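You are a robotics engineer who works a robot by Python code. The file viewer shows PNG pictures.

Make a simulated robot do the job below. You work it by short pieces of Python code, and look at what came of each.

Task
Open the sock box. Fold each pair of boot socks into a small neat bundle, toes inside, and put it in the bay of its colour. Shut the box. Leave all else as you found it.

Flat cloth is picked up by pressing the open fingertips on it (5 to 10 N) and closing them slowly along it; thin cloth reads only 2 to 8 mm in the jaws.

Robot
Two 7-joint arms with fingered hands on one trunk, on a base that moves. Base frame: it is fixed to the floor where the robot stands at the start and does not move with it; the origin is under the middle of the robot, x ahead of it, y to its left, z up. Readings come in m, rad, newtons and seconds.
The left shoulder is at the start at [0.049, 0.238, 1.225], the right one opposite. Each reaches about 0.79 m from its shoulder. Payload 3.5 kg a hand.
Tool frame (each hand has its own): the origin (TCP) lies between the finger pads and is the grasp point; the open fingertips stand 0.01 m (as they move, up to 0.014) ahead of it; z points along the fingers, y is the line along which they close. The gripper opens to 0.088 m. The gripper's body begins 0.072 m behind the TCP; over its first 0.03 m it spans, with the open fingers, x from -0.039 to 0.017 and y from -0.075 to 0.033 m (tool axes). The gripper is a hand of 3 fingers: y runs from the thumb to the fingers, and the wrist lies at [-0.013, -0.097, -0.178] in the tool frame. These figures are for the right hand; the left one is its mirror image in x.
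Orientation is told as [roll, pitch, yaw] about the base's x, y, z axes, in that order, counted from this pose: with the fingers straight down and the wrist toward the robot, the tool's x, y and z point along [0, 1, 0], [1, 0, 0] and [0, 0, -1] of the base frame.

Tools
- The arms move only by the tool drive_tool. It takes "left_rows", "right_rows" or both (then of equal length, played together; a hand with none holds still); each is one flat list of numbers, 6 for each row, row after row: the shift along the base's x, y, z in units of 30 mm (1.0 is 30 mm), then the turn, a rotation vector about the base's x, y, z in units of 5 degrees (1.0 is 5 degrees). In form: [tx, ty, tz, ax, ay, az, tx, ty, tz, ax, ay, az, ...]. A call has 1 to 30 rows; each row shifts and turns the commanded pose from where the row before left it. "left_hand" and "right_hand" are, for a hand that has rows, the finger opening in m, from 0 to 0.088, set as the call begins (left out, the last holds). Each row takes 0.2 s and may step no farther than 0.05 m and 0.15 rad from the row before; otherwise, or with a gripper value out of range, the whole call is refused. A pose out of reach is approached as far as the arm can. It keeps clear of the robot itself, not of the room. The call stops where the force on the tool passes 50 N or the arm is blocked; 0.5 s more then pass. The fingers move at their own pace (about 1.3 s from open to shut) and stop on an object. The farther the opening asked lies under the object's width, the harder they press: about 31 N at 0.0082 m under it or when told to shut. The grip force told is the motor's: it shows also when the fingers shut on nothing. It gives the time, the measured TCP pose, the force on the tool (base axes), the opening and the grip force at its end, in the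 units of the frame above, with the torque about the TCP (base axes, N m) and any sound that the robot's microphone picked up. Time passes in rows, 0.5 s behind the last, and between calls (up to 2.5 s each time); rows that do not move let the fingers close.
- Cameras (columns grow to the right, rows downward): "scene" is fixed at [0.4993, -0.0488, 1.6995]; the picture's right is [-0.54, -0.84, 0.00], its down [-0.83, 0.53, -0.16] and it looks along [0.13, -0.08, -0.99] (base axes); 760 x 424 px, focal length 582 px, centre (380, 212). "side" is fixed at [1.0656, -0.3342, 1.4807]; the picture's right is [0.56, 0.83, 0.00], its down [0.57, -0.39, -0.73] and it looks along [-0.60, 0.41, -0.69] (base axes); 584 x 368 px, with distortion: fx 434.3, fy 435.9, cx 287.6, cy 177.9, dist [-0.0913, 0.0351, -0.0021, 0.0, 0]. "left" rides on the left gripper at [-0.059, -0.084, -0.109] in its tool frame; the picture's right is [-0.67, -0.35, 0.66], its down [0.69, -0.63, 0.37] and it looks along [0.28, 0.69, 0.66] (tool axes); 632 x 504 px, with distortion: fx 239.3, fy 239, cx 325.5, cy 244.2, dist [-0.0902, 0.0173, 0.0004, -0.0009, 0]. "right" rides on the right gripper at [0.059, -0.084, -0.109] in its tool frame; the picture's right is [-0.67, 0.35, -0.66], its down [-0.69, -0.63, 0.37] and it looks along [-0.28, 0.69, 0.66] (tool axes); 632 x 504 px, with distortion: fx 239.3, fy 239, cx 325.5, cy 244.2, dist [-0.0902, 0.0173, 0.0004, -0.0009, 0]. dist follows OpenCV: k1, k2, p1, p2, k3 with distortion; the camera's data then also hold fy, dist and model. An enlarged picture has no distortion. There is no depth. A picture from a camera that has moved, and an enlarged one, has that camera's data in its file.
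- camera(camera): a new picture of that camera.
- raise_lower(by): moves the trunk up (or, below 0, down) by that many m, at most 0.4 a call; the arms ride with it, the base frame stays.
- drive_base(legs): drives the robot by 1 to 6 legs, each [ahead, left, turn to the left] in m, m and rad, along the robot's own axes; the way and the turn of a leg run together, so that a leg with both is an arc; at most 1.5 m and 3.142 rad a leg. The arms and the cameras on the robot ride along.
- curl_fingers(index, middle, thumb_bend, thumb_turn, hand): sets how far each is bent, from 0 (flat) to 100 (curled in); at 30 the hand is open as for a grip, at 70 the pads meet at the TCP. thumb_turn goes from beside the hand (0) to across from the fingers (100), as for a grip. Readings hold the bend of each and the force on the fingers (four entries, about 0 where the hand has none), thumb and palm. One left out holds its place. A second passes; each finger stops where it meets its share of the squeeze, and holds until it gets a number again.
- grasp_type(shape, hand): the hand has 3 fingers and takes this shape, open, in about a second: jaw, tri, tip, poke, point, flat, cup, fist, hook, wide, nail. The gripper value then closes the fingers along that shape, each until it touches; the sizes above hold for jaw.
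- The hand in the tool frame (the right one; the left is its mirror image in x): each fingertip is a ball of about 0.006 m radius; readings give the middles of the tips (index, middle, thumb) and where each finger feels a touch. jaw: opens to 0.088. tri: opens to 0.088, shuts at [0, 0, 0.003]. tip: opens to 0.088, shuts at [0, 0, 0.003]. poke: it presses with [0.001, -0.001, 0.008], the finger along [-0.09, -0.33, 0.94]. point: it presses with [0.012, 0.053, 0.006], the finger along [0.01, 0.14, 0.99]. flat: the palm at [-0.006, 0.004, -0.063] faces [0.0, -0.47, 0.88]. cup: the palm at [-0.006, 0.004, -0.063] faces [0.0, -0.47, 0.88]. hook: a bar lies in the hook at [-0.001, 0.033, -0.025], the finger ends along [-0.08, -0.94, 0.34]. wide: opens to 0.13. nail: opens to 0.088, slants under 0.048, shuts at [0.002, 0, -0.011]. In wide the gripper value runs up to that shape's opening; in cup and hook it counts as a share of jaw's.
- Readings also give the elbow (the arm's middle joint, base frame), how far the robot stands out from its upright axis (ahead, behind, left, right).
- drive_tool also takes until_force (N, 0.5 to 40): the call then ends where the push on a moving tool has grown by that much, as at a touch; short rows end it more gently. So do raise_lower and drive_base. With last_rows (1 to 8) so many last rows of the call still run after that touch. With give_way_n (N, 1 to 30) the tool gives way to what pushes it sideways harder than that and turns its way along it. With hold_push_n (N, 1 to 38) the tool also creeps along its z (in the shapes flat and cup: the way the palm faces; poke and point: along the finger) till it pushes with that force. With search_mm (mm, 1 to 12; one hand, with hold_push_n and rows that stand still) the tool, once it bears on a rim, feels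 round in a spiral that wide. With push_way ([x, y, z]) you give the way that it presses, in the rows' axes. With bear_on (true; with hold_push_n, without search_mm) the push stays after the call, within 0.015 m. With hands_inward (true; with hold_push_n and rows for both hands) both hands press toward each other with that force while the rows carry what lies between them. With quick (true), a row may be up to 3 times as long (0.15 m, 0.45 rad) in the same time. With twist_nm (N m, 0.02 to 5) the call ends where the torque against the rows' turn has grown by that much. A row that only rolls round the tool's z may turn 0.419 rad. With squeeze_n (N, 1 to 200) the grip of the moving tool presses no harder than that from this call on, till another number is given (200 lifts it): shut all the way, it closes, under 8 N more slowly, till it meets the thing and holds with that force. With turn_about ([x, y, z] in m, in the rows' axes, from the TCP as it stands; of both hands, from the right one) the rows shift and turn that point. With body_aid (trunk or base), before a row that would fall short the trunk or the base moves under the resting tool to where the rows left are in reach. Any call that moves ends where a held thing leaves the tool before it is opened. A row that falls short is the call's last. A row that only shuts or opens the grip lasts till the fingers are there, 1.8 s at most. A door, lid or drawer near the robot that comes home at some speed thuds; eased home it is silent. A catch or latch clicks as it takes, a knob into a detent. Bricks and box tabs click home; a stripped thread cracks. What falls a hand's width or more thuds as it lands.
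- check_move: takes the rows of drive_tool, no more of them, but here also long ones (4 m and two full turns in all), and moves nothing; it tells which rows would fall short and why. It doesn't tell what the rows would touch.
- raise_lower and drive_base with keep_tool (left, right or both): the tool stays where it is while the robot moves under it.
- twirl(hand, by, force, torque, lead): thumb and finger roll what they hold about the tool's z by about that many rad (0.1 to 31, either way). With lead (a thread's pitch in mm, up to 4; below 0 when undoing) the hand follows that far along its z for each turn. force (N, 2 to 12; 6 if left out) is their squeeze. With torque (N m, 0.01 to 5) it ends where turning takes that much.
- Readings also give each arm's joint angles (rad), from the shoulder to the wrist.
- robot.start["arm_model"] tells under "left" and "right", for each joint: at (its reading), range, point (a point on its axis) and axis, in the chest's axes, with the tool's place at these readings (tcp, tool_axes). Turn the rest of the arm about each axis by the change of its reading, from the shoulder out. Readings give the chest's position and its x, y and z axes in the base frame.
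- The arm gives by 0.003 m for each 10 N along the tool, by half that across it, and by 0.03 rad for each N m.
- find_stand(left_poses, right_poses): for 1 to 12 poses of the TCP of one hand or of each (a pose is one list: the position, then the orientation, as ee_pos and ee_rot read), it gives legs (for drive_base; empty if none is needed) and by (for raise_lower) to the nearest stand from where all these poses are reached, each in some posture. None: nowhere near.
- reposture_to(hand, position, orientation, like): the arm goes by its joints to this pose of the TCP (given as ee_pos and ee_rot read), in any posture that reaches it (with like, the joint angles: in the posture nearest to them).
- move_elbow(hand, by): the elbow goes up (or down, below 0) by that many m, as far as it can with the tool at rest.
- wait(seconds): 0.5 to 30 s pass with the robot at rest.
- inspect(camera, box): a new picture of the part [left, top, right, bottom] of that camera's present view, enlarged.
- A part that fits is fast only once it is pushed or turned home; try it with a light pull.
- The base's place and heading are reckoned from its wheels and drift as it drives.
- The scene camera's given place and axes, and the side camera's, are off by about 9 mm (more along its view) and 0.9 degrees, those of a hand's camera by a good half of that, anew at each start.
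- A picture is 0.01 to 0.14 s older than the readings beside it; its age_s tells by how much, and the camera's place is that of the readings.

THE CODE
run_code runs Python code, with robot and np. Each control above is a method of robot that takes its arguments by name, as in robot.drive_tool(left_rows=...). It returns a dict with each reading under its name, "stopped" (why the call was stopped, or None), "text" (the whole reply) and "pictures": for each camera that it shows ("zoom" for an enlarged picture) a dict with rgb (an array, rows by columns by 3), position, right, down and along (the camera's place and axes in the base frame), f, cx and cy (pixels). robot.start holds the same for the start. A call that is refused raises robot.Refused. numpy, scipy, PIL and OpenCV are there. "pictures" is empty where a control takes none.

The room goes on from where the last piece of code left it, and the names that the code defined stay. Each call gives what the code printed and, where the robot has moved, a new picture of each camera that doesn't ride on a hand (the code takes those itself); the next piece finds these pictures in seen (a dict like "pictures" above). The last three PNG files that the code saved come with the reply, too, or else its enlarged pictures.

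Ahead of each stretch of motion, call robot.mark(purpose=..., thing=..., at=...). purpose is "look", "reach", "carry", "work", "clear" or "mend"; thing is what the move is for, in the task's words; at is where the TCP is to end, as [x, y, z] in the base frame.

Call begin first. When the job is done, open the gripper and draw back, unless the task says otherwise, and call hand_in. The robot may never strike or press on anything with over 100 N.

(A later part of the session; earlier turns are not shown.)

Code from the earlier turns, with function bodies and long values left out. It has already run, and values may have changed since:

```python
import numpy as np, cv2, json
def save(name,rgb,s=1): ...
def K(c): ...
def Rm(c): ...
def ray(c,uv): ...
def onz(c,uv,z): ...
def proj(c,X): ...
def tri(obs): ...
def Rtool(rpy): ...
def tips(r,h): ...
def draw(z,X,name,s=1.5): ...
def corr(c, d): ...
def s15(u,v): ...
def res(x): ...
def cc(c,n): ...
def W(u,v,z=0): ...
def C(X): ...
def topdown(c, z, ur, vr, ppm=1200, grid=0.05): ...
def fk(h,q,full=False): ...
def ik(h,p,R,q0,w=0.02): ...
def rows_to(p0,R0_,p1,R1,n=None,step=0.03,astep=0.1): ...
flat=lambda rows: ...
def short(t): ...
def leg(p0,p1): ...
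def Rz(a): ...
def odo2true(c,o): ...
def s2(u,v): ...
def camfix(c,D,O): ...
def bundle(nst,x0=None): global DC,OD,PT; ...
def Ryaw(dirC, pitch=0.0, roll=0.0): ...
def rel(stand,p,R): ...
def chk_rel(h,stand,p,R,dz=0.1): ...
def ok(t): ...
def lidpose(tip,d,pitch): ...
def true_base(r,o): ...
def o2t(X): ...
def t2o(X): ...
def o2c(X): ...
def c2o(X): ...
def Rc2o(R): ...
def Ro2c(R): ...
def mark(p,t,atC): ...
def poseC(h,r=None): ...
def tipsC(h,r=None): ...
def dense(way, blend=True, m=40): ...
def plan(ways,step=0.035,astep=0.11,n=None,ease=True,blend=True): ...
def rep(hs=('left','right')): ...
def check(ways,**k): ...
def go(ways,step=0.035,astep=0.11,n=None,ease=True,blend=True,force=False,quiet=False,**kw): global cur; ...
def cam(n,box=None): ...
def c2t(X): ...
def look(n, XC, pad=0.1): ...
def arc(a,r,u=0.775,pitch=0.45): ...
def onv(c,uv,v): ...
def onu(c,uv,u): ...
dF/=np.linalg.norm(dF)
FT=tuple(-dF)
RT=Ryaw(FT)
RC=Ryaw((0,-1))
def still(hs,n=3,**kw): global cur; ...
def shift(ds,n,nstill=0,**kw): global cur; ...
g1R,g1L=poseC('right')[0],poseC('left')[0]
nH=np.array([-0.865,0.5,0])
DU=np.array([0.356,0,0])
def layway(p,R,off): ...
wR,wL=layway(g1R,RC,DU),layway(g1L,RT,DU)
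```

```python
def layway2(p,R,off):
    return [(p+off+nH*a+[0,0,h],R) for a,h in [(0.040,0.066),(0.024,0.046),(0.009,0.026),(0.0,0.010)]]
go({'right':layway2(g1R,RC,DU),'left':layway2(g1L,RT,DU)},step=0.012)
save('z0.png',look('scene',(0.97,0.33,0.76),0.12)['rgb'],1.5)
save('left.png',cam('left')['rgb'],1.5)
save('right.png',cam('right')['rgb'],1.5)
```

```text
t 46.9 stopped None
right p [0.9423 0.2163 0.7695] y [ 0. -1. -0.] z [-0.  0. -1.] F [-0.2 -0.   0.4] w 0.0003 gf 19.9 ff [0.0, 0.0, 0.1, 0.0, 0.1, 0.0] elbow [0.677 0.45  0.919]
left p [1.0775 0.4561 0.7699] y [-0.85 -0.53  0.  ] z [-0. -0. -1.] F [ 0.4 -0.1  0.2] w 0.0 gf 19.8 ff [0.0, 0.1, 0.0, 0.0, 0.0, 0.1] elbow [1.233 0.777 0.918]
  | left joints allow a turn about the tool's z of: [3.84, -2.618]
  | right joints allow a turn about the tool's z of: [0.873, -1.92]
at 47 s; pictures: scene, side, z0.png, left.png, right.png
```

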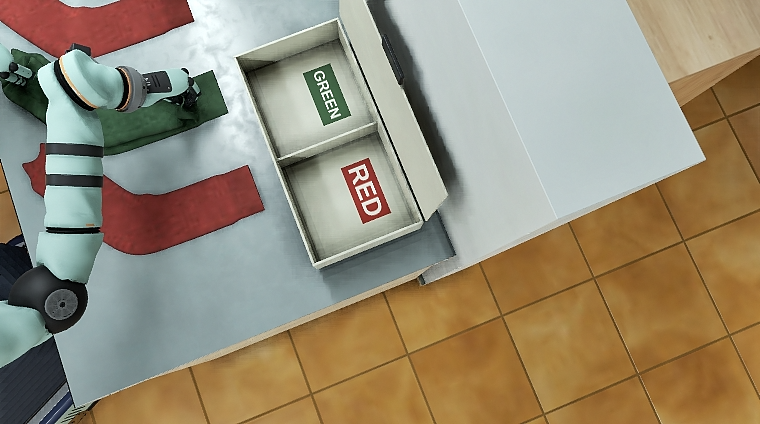

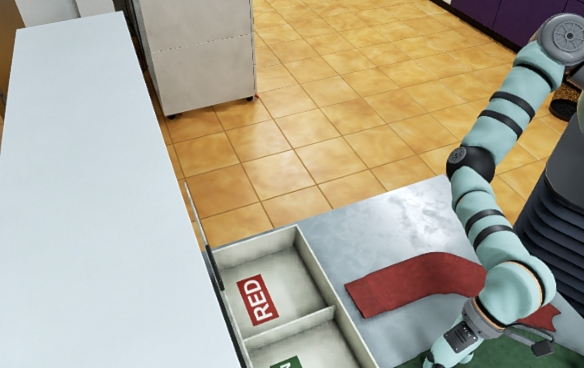

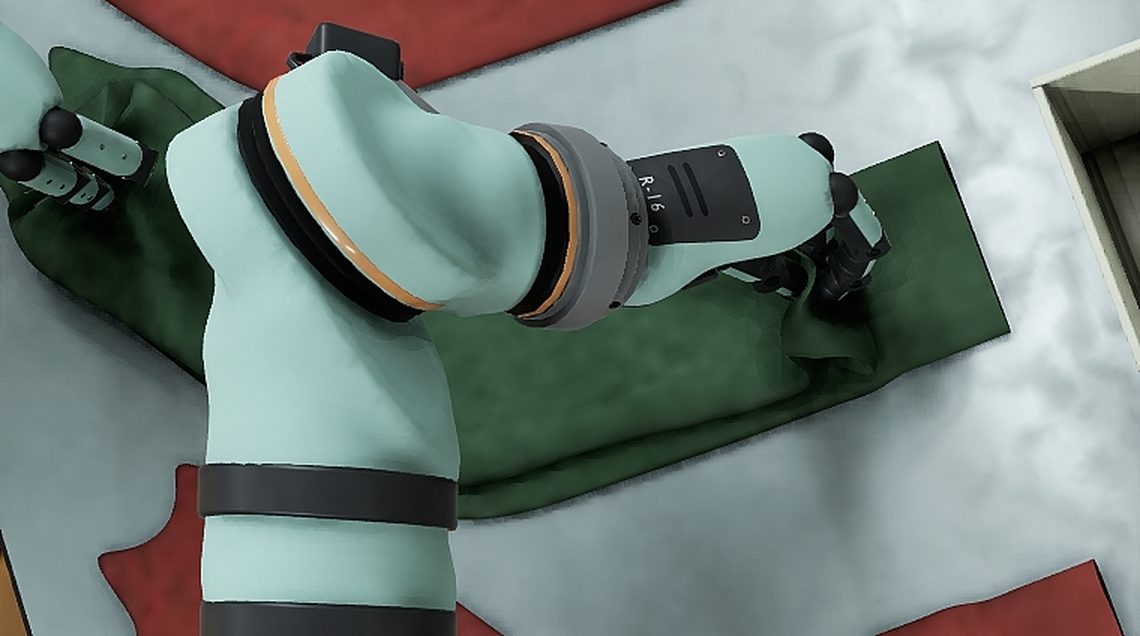

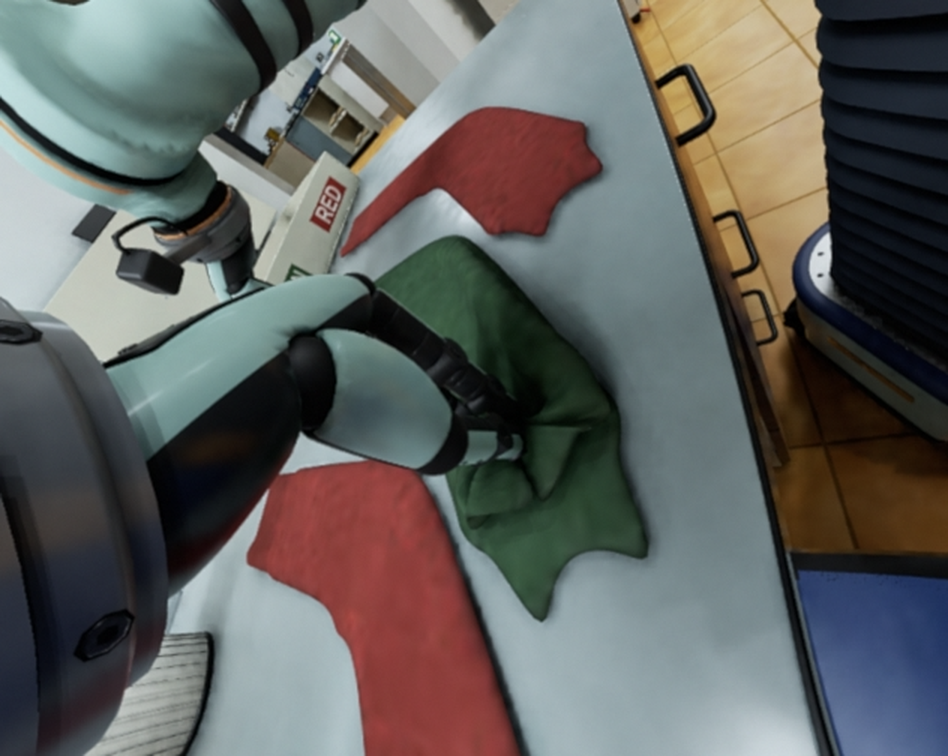

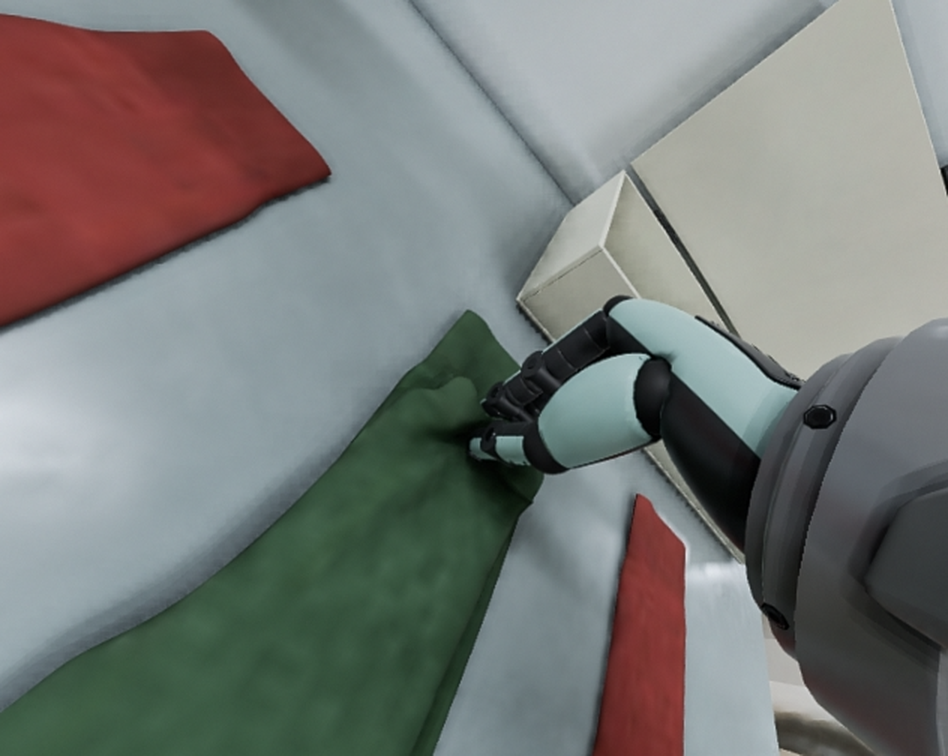

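```python
mark('clear','first green sock (let go, spreading its ends)',(0.942,0.198,0.768))
shift({'right':(-0.001,-0.019,-0.002),'left':(0.019*dF[0]-0.001,0.019*dF[1],-0.002)},3,1,right_hand=0.045,left_hand=0.045)
save('z0.png',look('scene',(0.97,0.33,0.76),0.12)['rgb'],1.5)
save('left.png',look('left',poseC('left')[0],0.09)['rgb'],1.5)
save('right.png',look('right',poseC('right')[0],0.09)['rgb'],1.5)
```

```text
t 48.2 stopped None
right p [0.9413 0.1993 0.7693] y [ 0. -1. -0.] z [-0.  0. -1.] F [-1.  -0.6  0. ] w 0.0443 gf 0.0 ff [0.1, 0.1, 0.0, 0.0, 0.0, 0.0] elbow [0.683 0.446 0.926]
left p [1.0928 0.4663 0.7677] y [-0.85 -0.53  0.  ] z [-0. -0. -1.] F [0.3 0.6 0.8] w 0.0447 gf 0.1 ff [0.0, 0.0, 0.0, 0.0, 0.0, 0.1] elbow [1.245 0.79  0.919]
  | left joints allow a turn about the tool's z of: [3.84, -2.618]
  | right joints allow a turn about the tool's z of: [0.698, -1.745]
at 48 s; pictures: scene, side, z0.png, left.png, right.png
```

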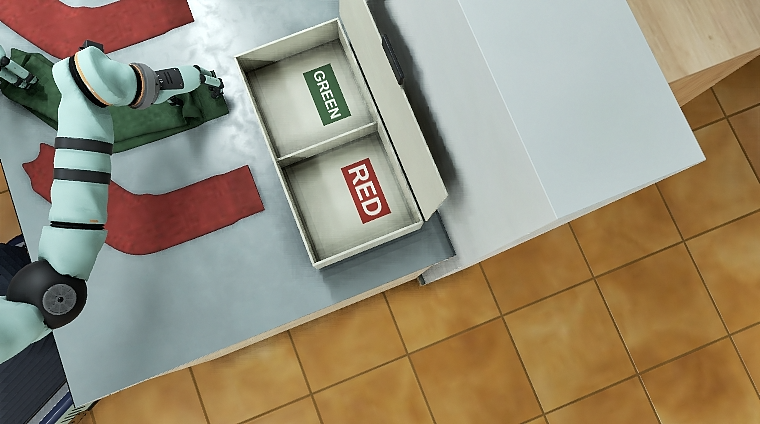

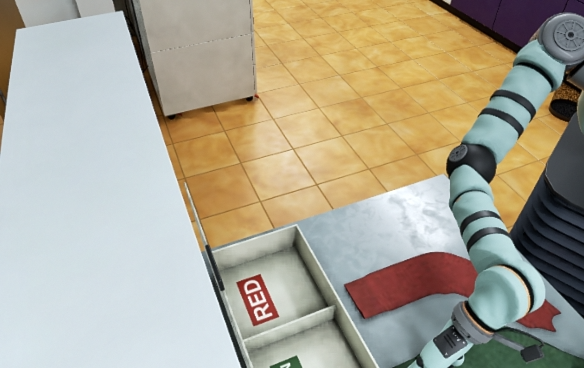

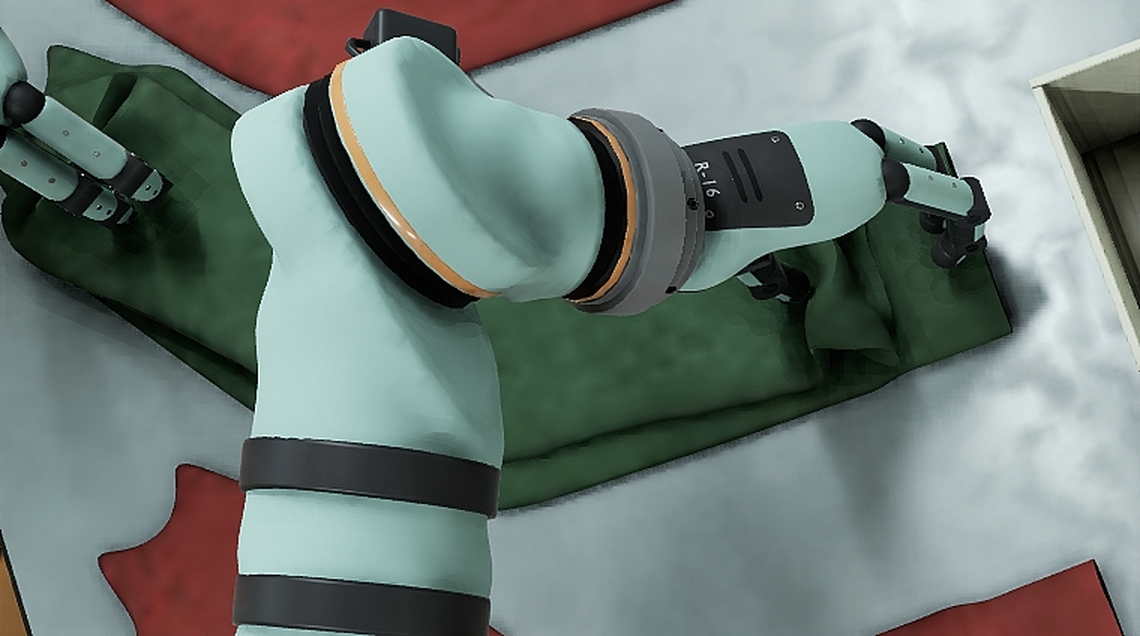

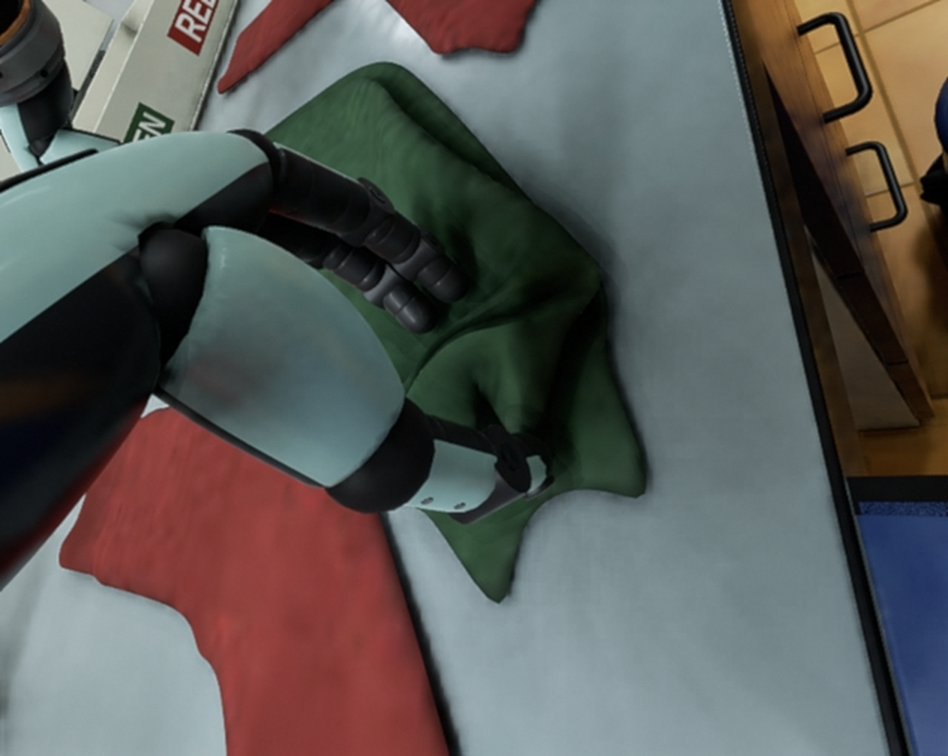

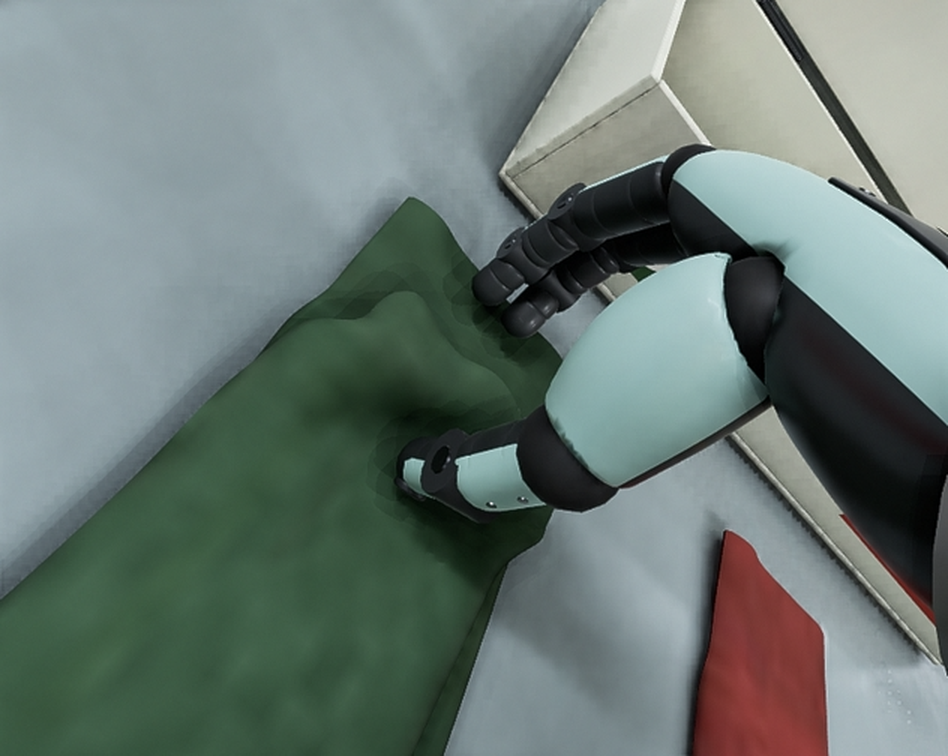

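```python
rep()
print(tipsC('right'),tipsC('left'))
save('z0.png',look('scene',(0.945,0.20,0.76),0.05)['rgb'],1.5)
save('z1.png',look('scene',(1.09,0.46,0.76),0.06)['rgb'],1.5)
zl=look('left',poseC('left')[0],0.05); save('z2.png',zl['rgb'],1.5)
```

```text
t 48.2 stopped None
left p [1.0928 0.4663 0.7677] y [-0.85 -0.53  0.  ] z [-0. -0. -1.] F [0.3 0.6 0.8] w 0.0447 gf 0.1 ff [0.0, 0.0, 0.0, 0.0, 0.0, 0.1] elbow [1.245 0.79  0.919]
right p [0.9413 0.1993 0.7693] y [ 0. -1. -0.] z [-0.  0. -1.] F [-1.  -0.6  0. ] w 0.0443 gf 0.0 ff [0.1, 0.1, 0.0, 0.0, 0.0, 0.0] elbow [0.683 0.446 0.926]
  | left joints allow a turn about the tool's z of: [3.84, -2.618]
  | right joints allow a turn about the tool's z of: [0.698, -1.745]
[[0.9463 0.1703 0.7663]
 [0.9317 0.1719 0.7666]
 [0.9406 0.2289 0.7667]] [[1.0666 0.4557 0.7643]
 [1.073  0.4433 0.7635]
 [1.1176 0.4816 0.7646]]
at 48 s; pictures: z0.png, z1.png, z2.png
```

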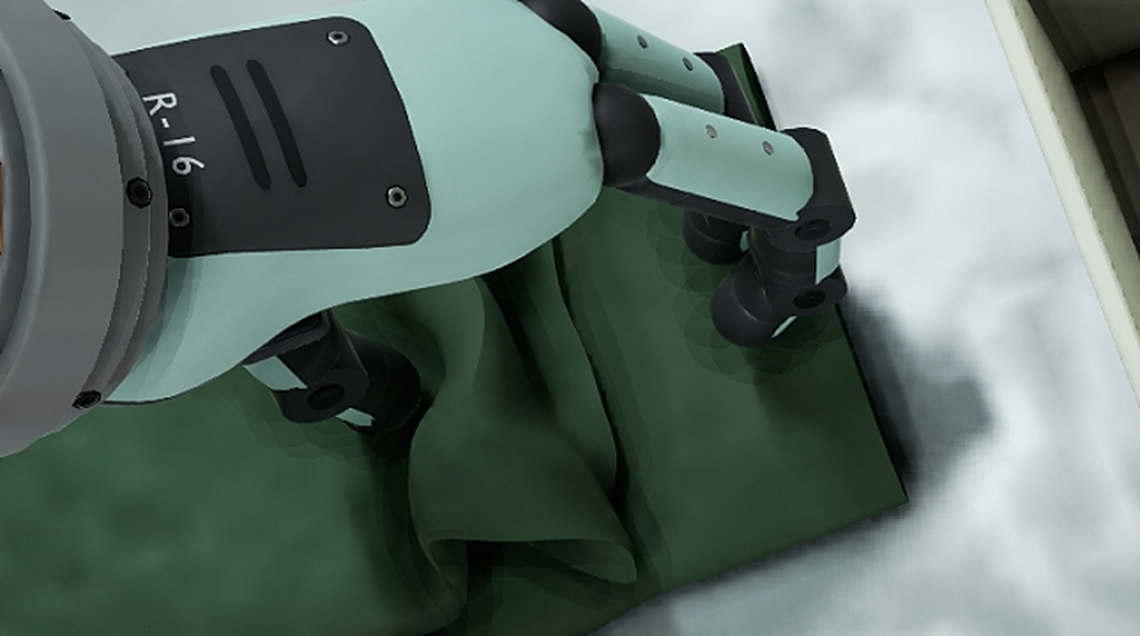

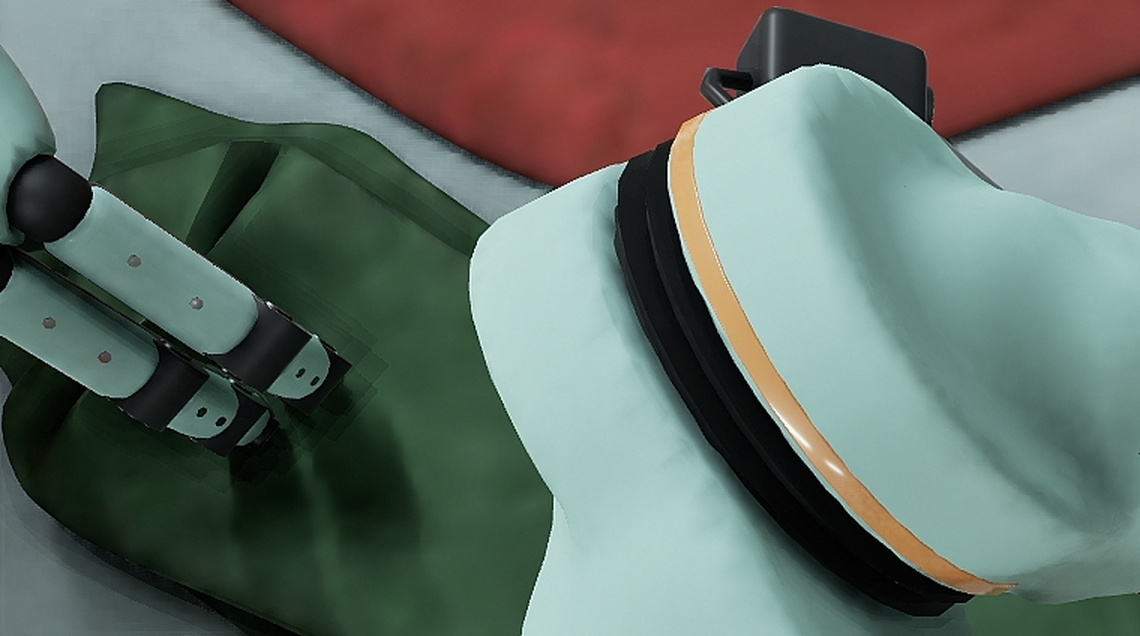

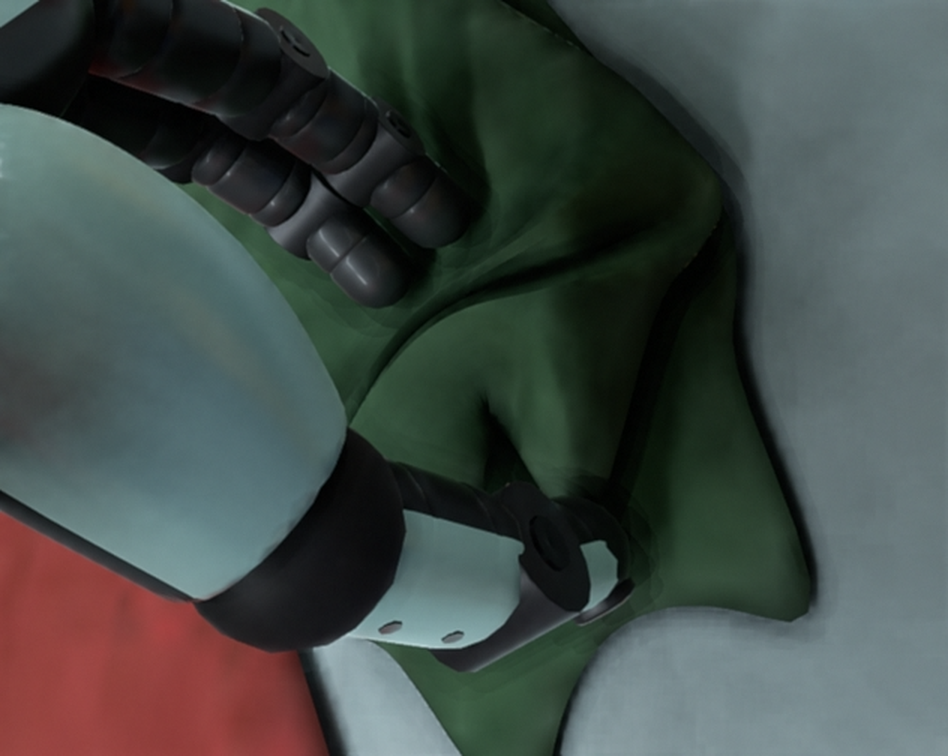

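```python
mark('work','green socks (smooth the ends)',(0.941,0.174,0.768))
shift({'right':(0,-0.026,-0.0015),'left':(0.03*dF[0],0.03*dF[1],0)},5,0)
print(tipsC('right'),tipsC('left'))
save('z0.png',look('scene',(0.945,0.20,0.76),0.05)['rgb'],1.5)
save('z1.png',look('right',poseC('right')[0],0.07)['rgb'],1.5)
save('z2.png',look('left',poseC('left')[0],0.06)['rgb'],1.5)
```

```text
t 49.8 stopped None
right p [0.9412 0.1724 0.7675] y [ 0. -1. -0.] z [-0.  0. -1.] F [-0.   0.6  0.9] w 0.0458 gf 0.1 ff [0.0, 0.0, 0.0, 0.0, 0.0, 0.0] elbow [0.695 0.436 0.948]
left p [1.1179 0.4804 0.7677] y [-0.85 -0.53  0.  ] z [ 0.   -0.01 -1.  ] F [-0.6 -0.3  0. ] w 0.0445 gf 0.1 ff [0.1, 0.0, 0.0, 0.1, 0.1, 0.0] elbow [1.256 0.809 0.922]
  | left joints allow a turn about the tool's z of: [3.84, -2.793]
  | right joints allow a turn about the tool's z of: [0.524, -1.396]
[[0.9461 0.1434 0.7645]
 [0.9315 0.145  0.7647]
 [0.9405 0.202  0.7649]] [[1.0908 0.4687 0.7642]
 [1.0981 0.4574 0.7635]
 [1.1427 0.4956 0.7653]]
at 50 s; pictures: scene, side, z0.png, z1.png, z2.png
```

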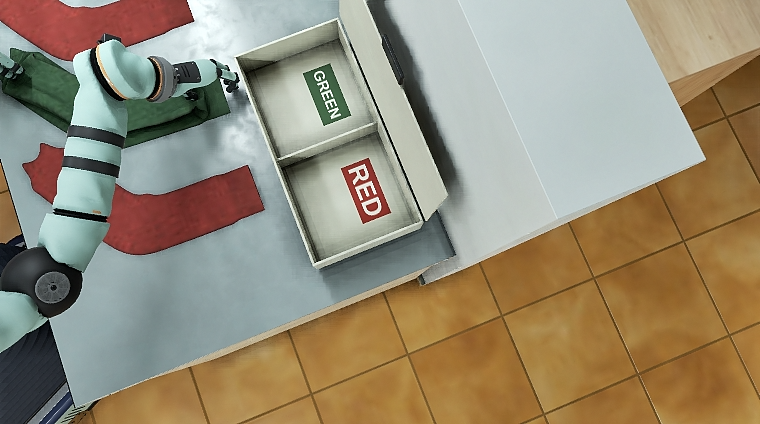

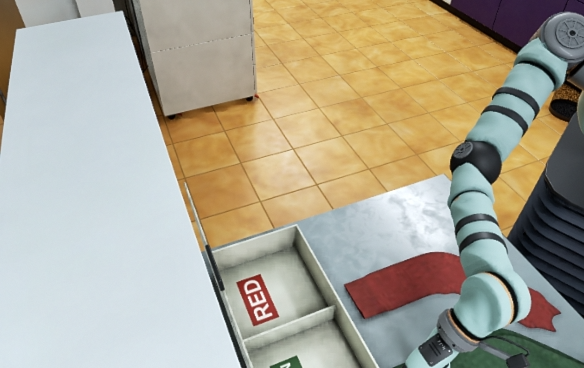

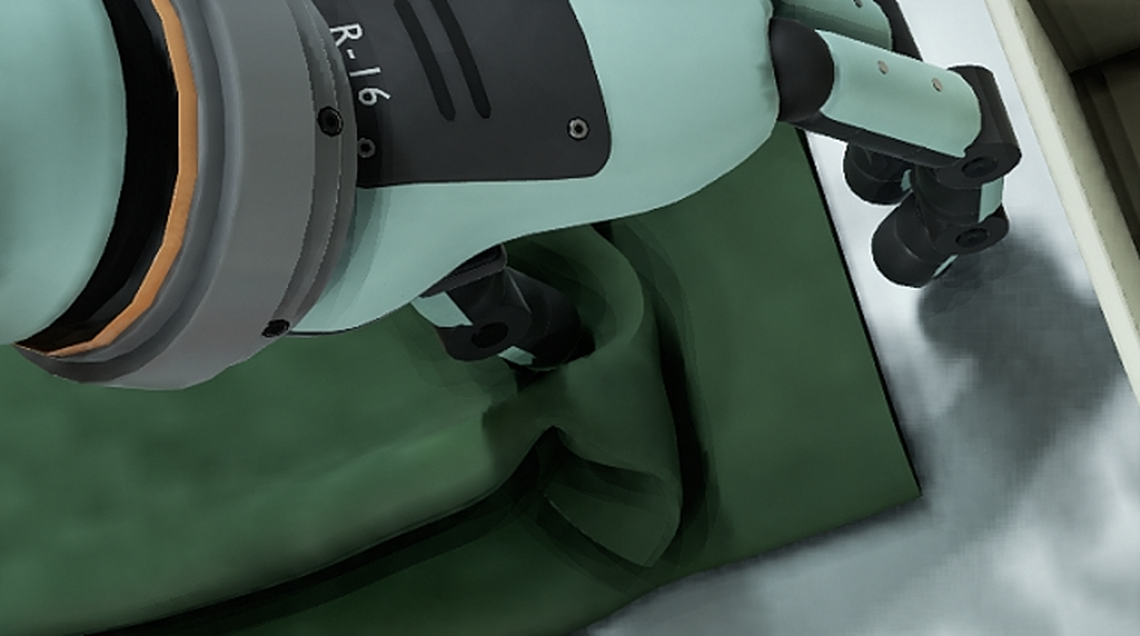

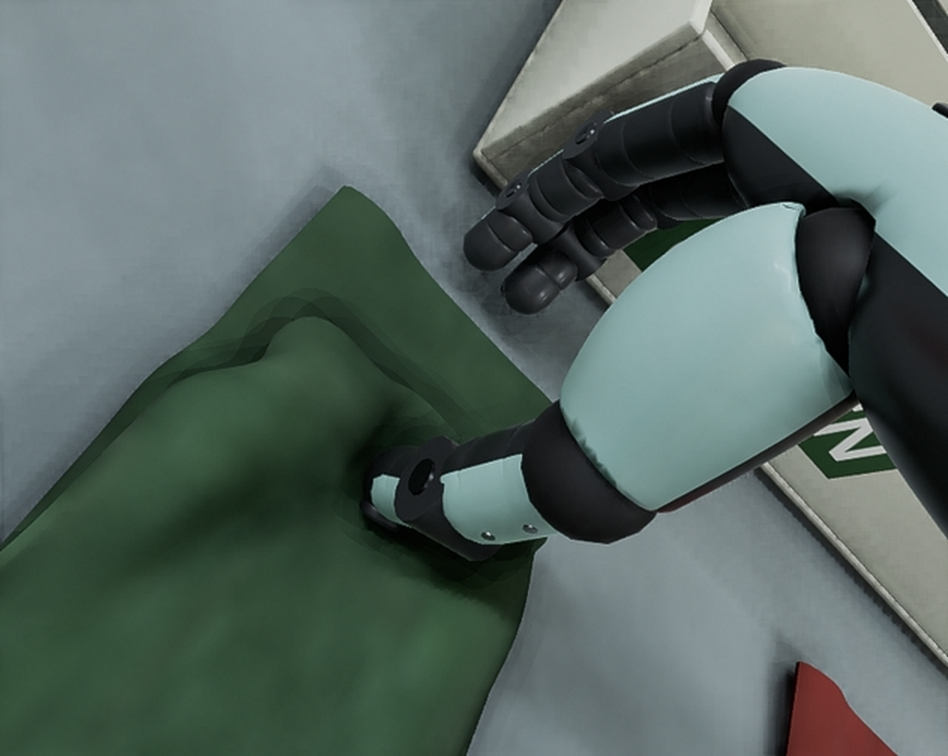

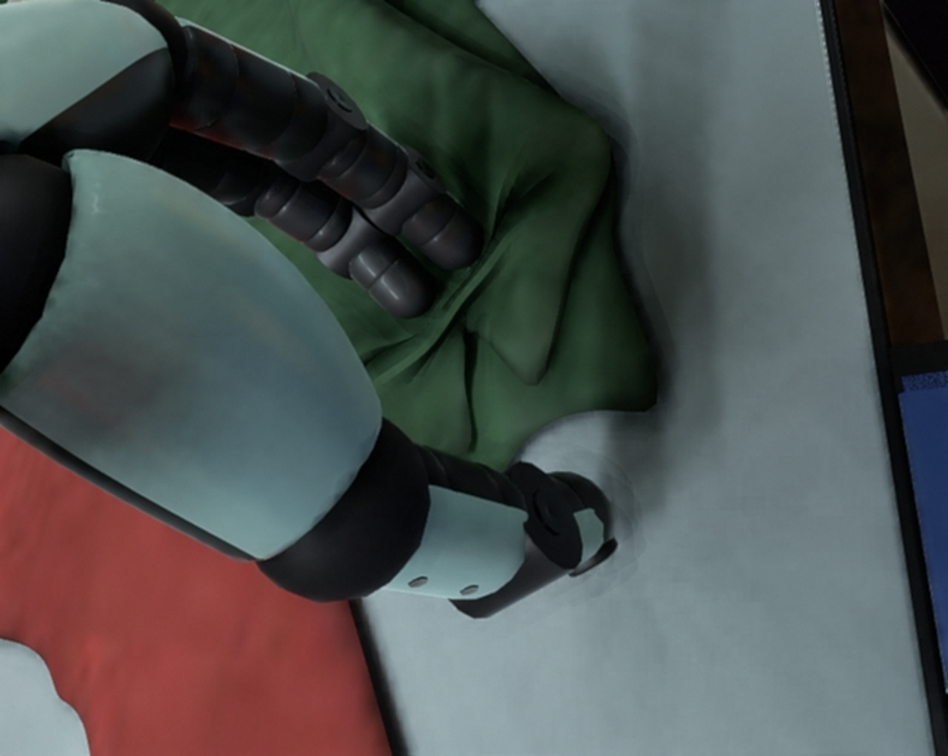

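```python
mark('clear','green socks (right hand aside for the toe fold)',(0.76,0.25,0.87))
go({'right':[((0.94,0.178,0.80),RC),((0.88,0.215,0.85),RC),((0.76,0.25,0.87),RC)]},step=0.03)
def mapview(n,uv0,half=(0.16,0.20),z=0.76,name='m0.png',ppm=2400,grid=0.05):
    c=cam(n); cs=[c2t((uv0[0]+a*half[0],uv0[1]+b*half[1],z)) for a in(-1,1) for b in(-1,1)]
    q=proj(c,cs); H,Wd=c['rgb'].shape[:2]
    z_=cam(n,[max(0,q[:,0].min()),max(0,q[:,1].min()),min(Wd,q[:,0].max()),min(H,q[:,1].max())])
    z_['rgb']=np.clip(255*(z_['rgb']/255.)**0.7,0,255).astype(np.uint8)
    save(name,topdown(z_,z,(uv0[0]-half[0],uv0[0]+half[0]),(uv0[1]-half[1],uv0[1]+half[1]),ppm,grid)); return z_
mapview('scene',(1.01,0.34))
save('z1.png',cam('right')['rgb'],1.5)
save('z2.png',cam('left',[200,100,500,400])['rgb'],1.5)
```

```text
t 52.9 stopped None
right p [0.7604 0.2512 0.8694] y [ 0. -1. -0.] z [-0.  0. -1.] F [-0.8  1.   0.2] w 0.0454 gf 0.0 ff [0.0, 0.0, 0.1, 0.0, 0.1, 0.0] elbow [0.542 0.468 0.89 ]
  | right joints allow a turn about the tool's z of: [0.349, -2.793]
at 53 s; pictures: scene, side, m0.png, z1.png, z2.png
```

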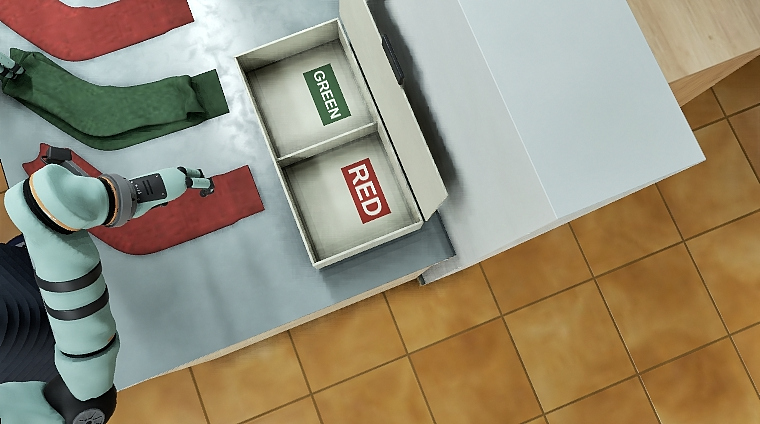

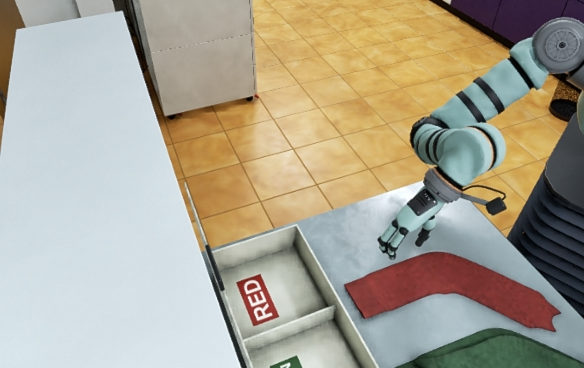

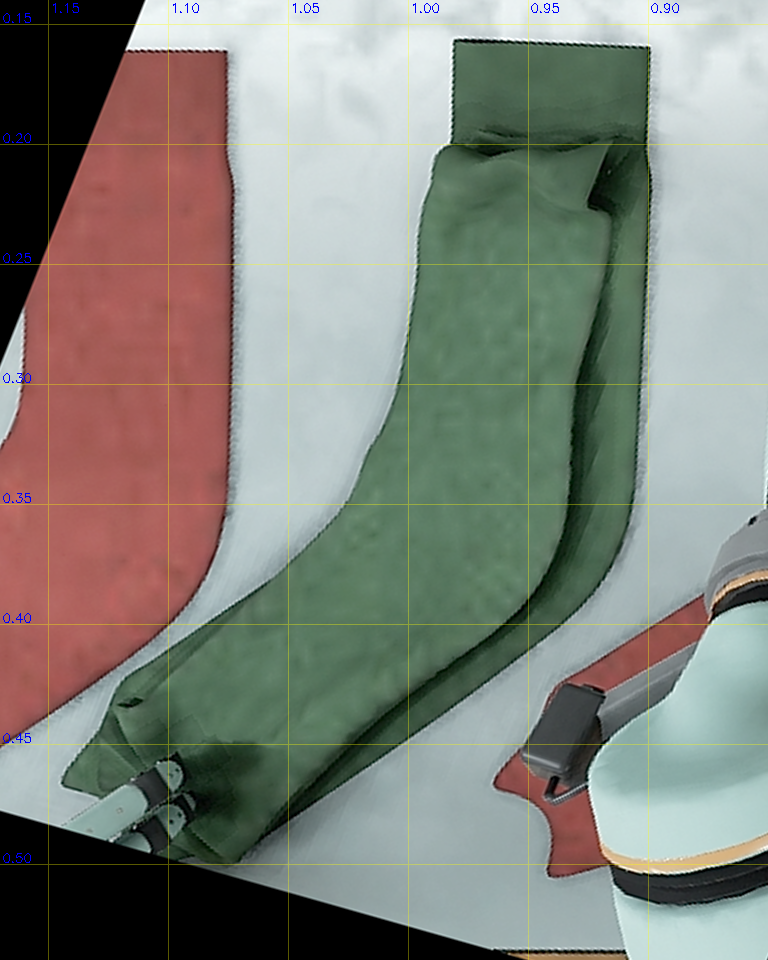

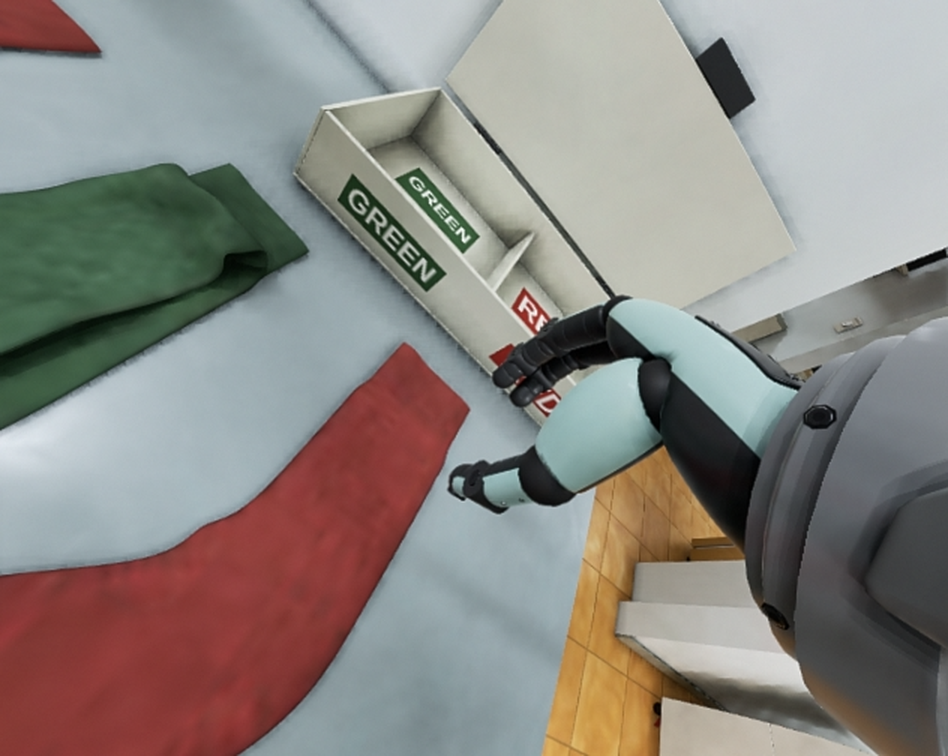

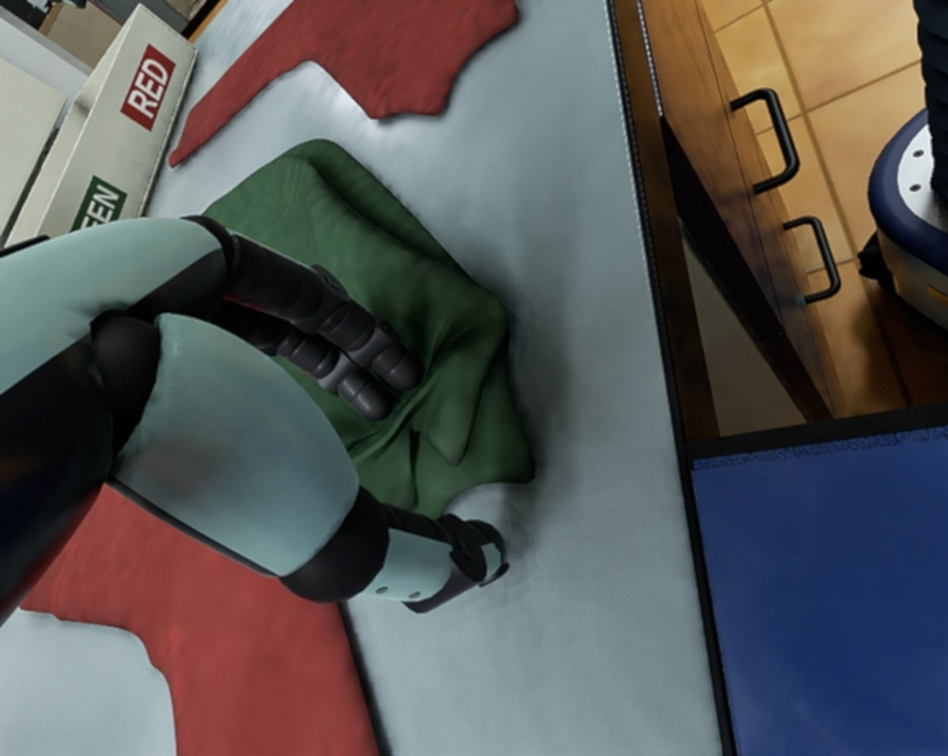

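```python
pL=poseC('left')[0]; d3=np.r_[dF,0]
RTp=Ryaw(FT,0.07)
tgt=pL-0.010*d3; 
mark('work','green socks (pinch both toes)',(tgt[0],tgt[1],0.762))
go({'left':[((tgt[0],tgt[1],0.766),RTp)]},n=2,ease=False,quiet=True)
go({'left':[((tgt[0],tgt[1],0.757),RTp)]},n=3,ease=False,until_force=4)
still(['left'],3,hold_push_n=7); print(tipsC('left'))
save('z1.png',look('left',poseC('left')[0],0.06)['rgb'],1.5)
shift({'left':-0.019*d3},6,3,hold_push_n=7,left_hand=0,squeeze_n=7.5); print(tipsC('left'))
save('z2.png',look('left',poseC('left')[0],0.06)['rgb'],1.5)
save('z0.png',look('right',poseC('left')[0],0.07)['rgb'],1.5)
```

```text
t 55.1 stopped stopped in row 3 (left hand): the force on the tool changed by as much as was asked; the commanded pose now lies on the row's line, as far along as the tool got
left p [1.1084 0.4757 0.7623] y [-0.85 -0.52  0.07] z [-0.06 -0.04 -1.  ] F [-0.5  0.3  0.1] w 0.0446 gf 0.0 ff [0.1, 0.0, 0.0, 0.0, 0.0, 0.0] elbow [1.244 0.807 0.909]
  | left joints allow a turn about the tool's z of: [3.665, -2.618]
  | stopped in row 3 (left hand): the force on the tool changed by as much as was asked; the commanded pose now lies on the row's line, as far along as the tool got
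t 56.1 stopped None
left p [1.1074 0.4766 0.7619] y [-0.85 -0.52  0.06] z [-0.05 -0.04 -1.  ] F [0.3 0.6 7.9] w 0.0449 gf 0.1 ff [0.1, 0.1, 0.0, 0.1, 6.6, 0.0] elbow [1.242 0.81  0.91 ]
  | left_touch: [-, -, [-0.0027, -0.032, 0.0093]]
  | left joints allow a turn about the tool's z of: [3.665, -2.618]
[[1.0809 0.4658 0.7597]
 [1.0887 0.454  0.7608]
 [1.132  0.4917 0.7577]]
t 58.4 stopped None
left p [1.0899 0.4644 0.762 ] y [-0.85 -0.52  0.07] z [-0.06 -0.04 -1.  ] F [-1.   0.4  6.3] w 0.0003 gf 7.8 ff [0.0, 0.0, 0.1, 0.1, 0.1, 0.0] elbow [1.236 0.796 0.909]
  | left joints allow a turn about the tool's z of: [3.665, -2.618]
[[1.0824 0.4664 0.7577]
 [1.091  0.4544 0.7599]
 [1.1015 0.4705 0.7578]]
Traceback (most recent call last):
  File "code39", line 12, in <module>
    save('z0.png',look('right',poseC('left')[0],0.07)['rgb'],1.5)
                  ~~~~^^^^^^^^^^^^^^^^^^^^^^^^^^^^^^^
  File "code24", line 57, in look
    return cam(n,[max(0,uv[0]-r*asp),max(0,uv[1]-r),min(Wd,uv[0]+r*asp),min(H,uv[1]+r)])
  File "code24", line 49, in cam
    c=(robot.camera(camera=n)['pictures'][n] if box is None else robot.inspect(camera=n,box=[int(x) for x in box])['pictures']['zoom'])
                                                                 ~~~~~~~~~~~~~^^^^^^^^^^^^^^^^^^^^^^^^^^^^^^^^^^^^
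Refused: 233034808 is not a number from 0 to 632
at 59 s; pictures: scene, side, z1.png, z2.png
```

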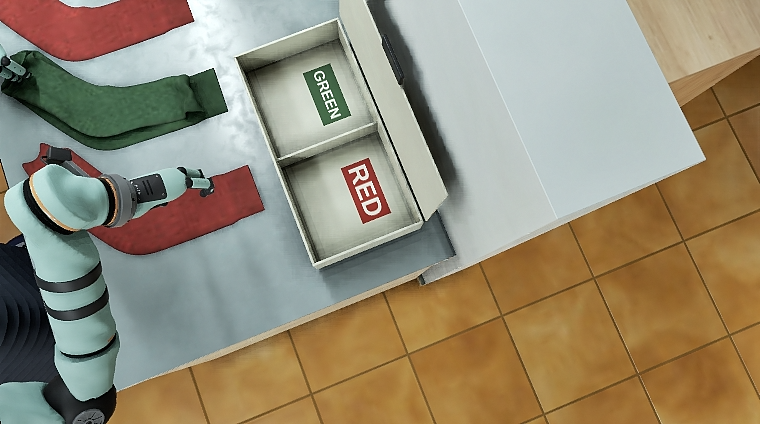

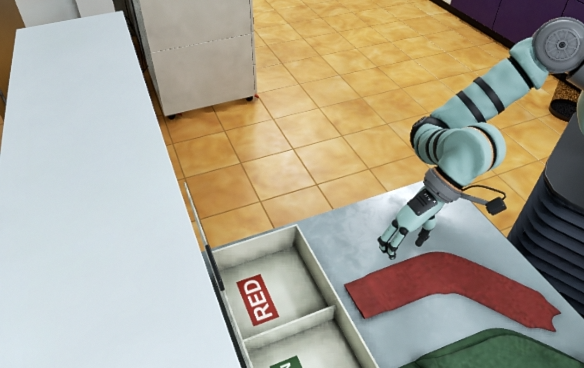

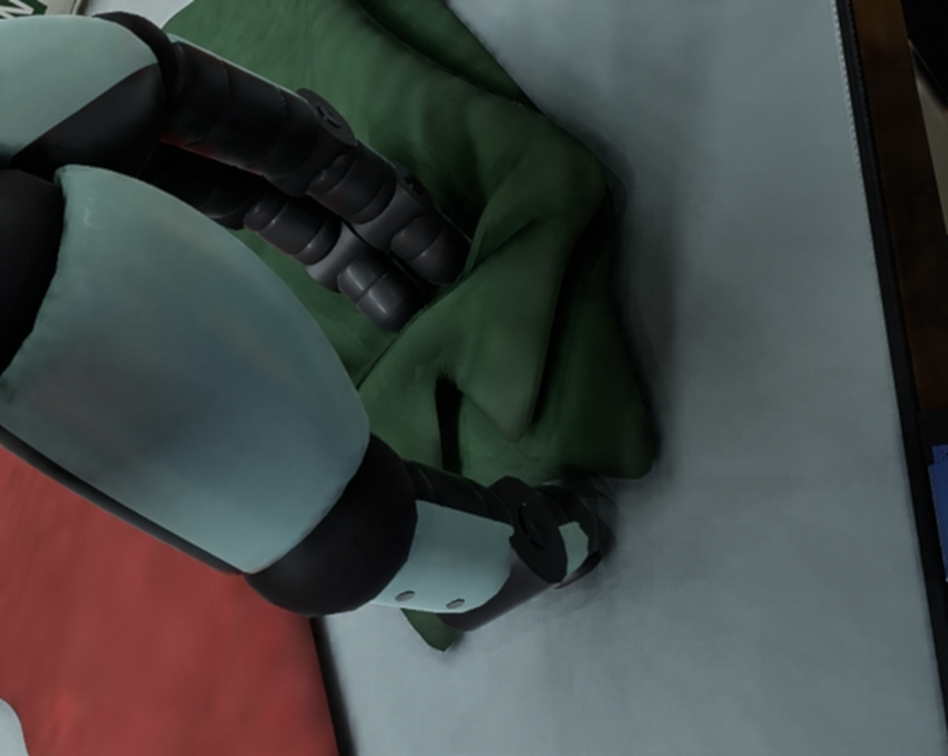

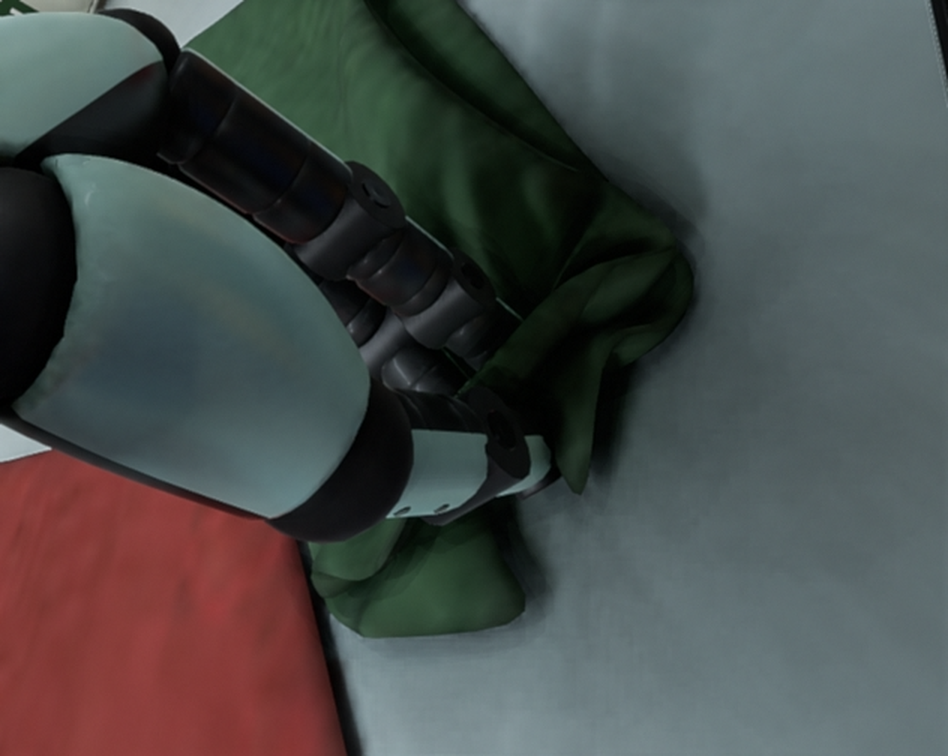

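```python
def look(n,XC,pad=0.1):
    c=cam(n); X=c2t(XC); uv=proj(c,X)[0]; d=(X-c['position'])@c['along']; H,Wd=c['rgb'].shape[:2]; asp=Wd/H
    if d<0.02 or not(-50<uv[0]<Wd+50 and -50<uv[1]<H+50): return c
    r=c['f']*pad/d
    b=[max(0,uv[0]-r*asp),max(0,uv[1]-r),min(Wd,uv[0]+r*asp),min(H,uv[1]+r)]
    return cam(n,b) if b[2]-b[0]>10 and b[3]-b[1]>10 else c
def bright(z,g=0.7): return np.clip(255*(z['rgb']/255.)**g,0,255).astype(np.uint8)
p0=poseC('left')[0]; df=np.array([-0.82,-0.572,0])
def fw(a,h,pitch): return (np.r_[(p0+a*df)[:2],h],Ryaw(FT,pitch))
F1=[fw(0.006,0.780,0.03),fw(0.025,0.802,-0.12),fw(0.055,0.812,-0.3),fw(0.085,0.805,-0.48),fw(0.108,0.784,-0.6)]
print(check({'left':F1}))
mark('work','green socks (fold the toes to the heel)',F1[-1][0])
go({'left':F1[:3]},step=0.014,astep=0.08,left_hand=0,squeeze_n=20)
save('z2.png',bright(look('left',poseC('left')[0],0.08)),1.5)
save('z0.png',bright(look('scene',poseC('left')[0],0.07)),1.5)
```

```text
every row is in reach
t 61.0 stopped None
left p [1.0486 0.4338 0.8077] y [-0.81 -0.51 -0.3 ] z [ 0.25  0.16 -0.95] F [ 0.5 -0.5  0.2] w 0.0002 gf 20.2 ff [0.0, 0.0, 0.0, 0.1, 0.0, 0.0] elbow [1.218 0.698 0.973]
  | left joints allow a turn about the tool's z of: [1.571, -1.92]
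at 61 s; pictures: scene, side, z2.png, z0.png
```

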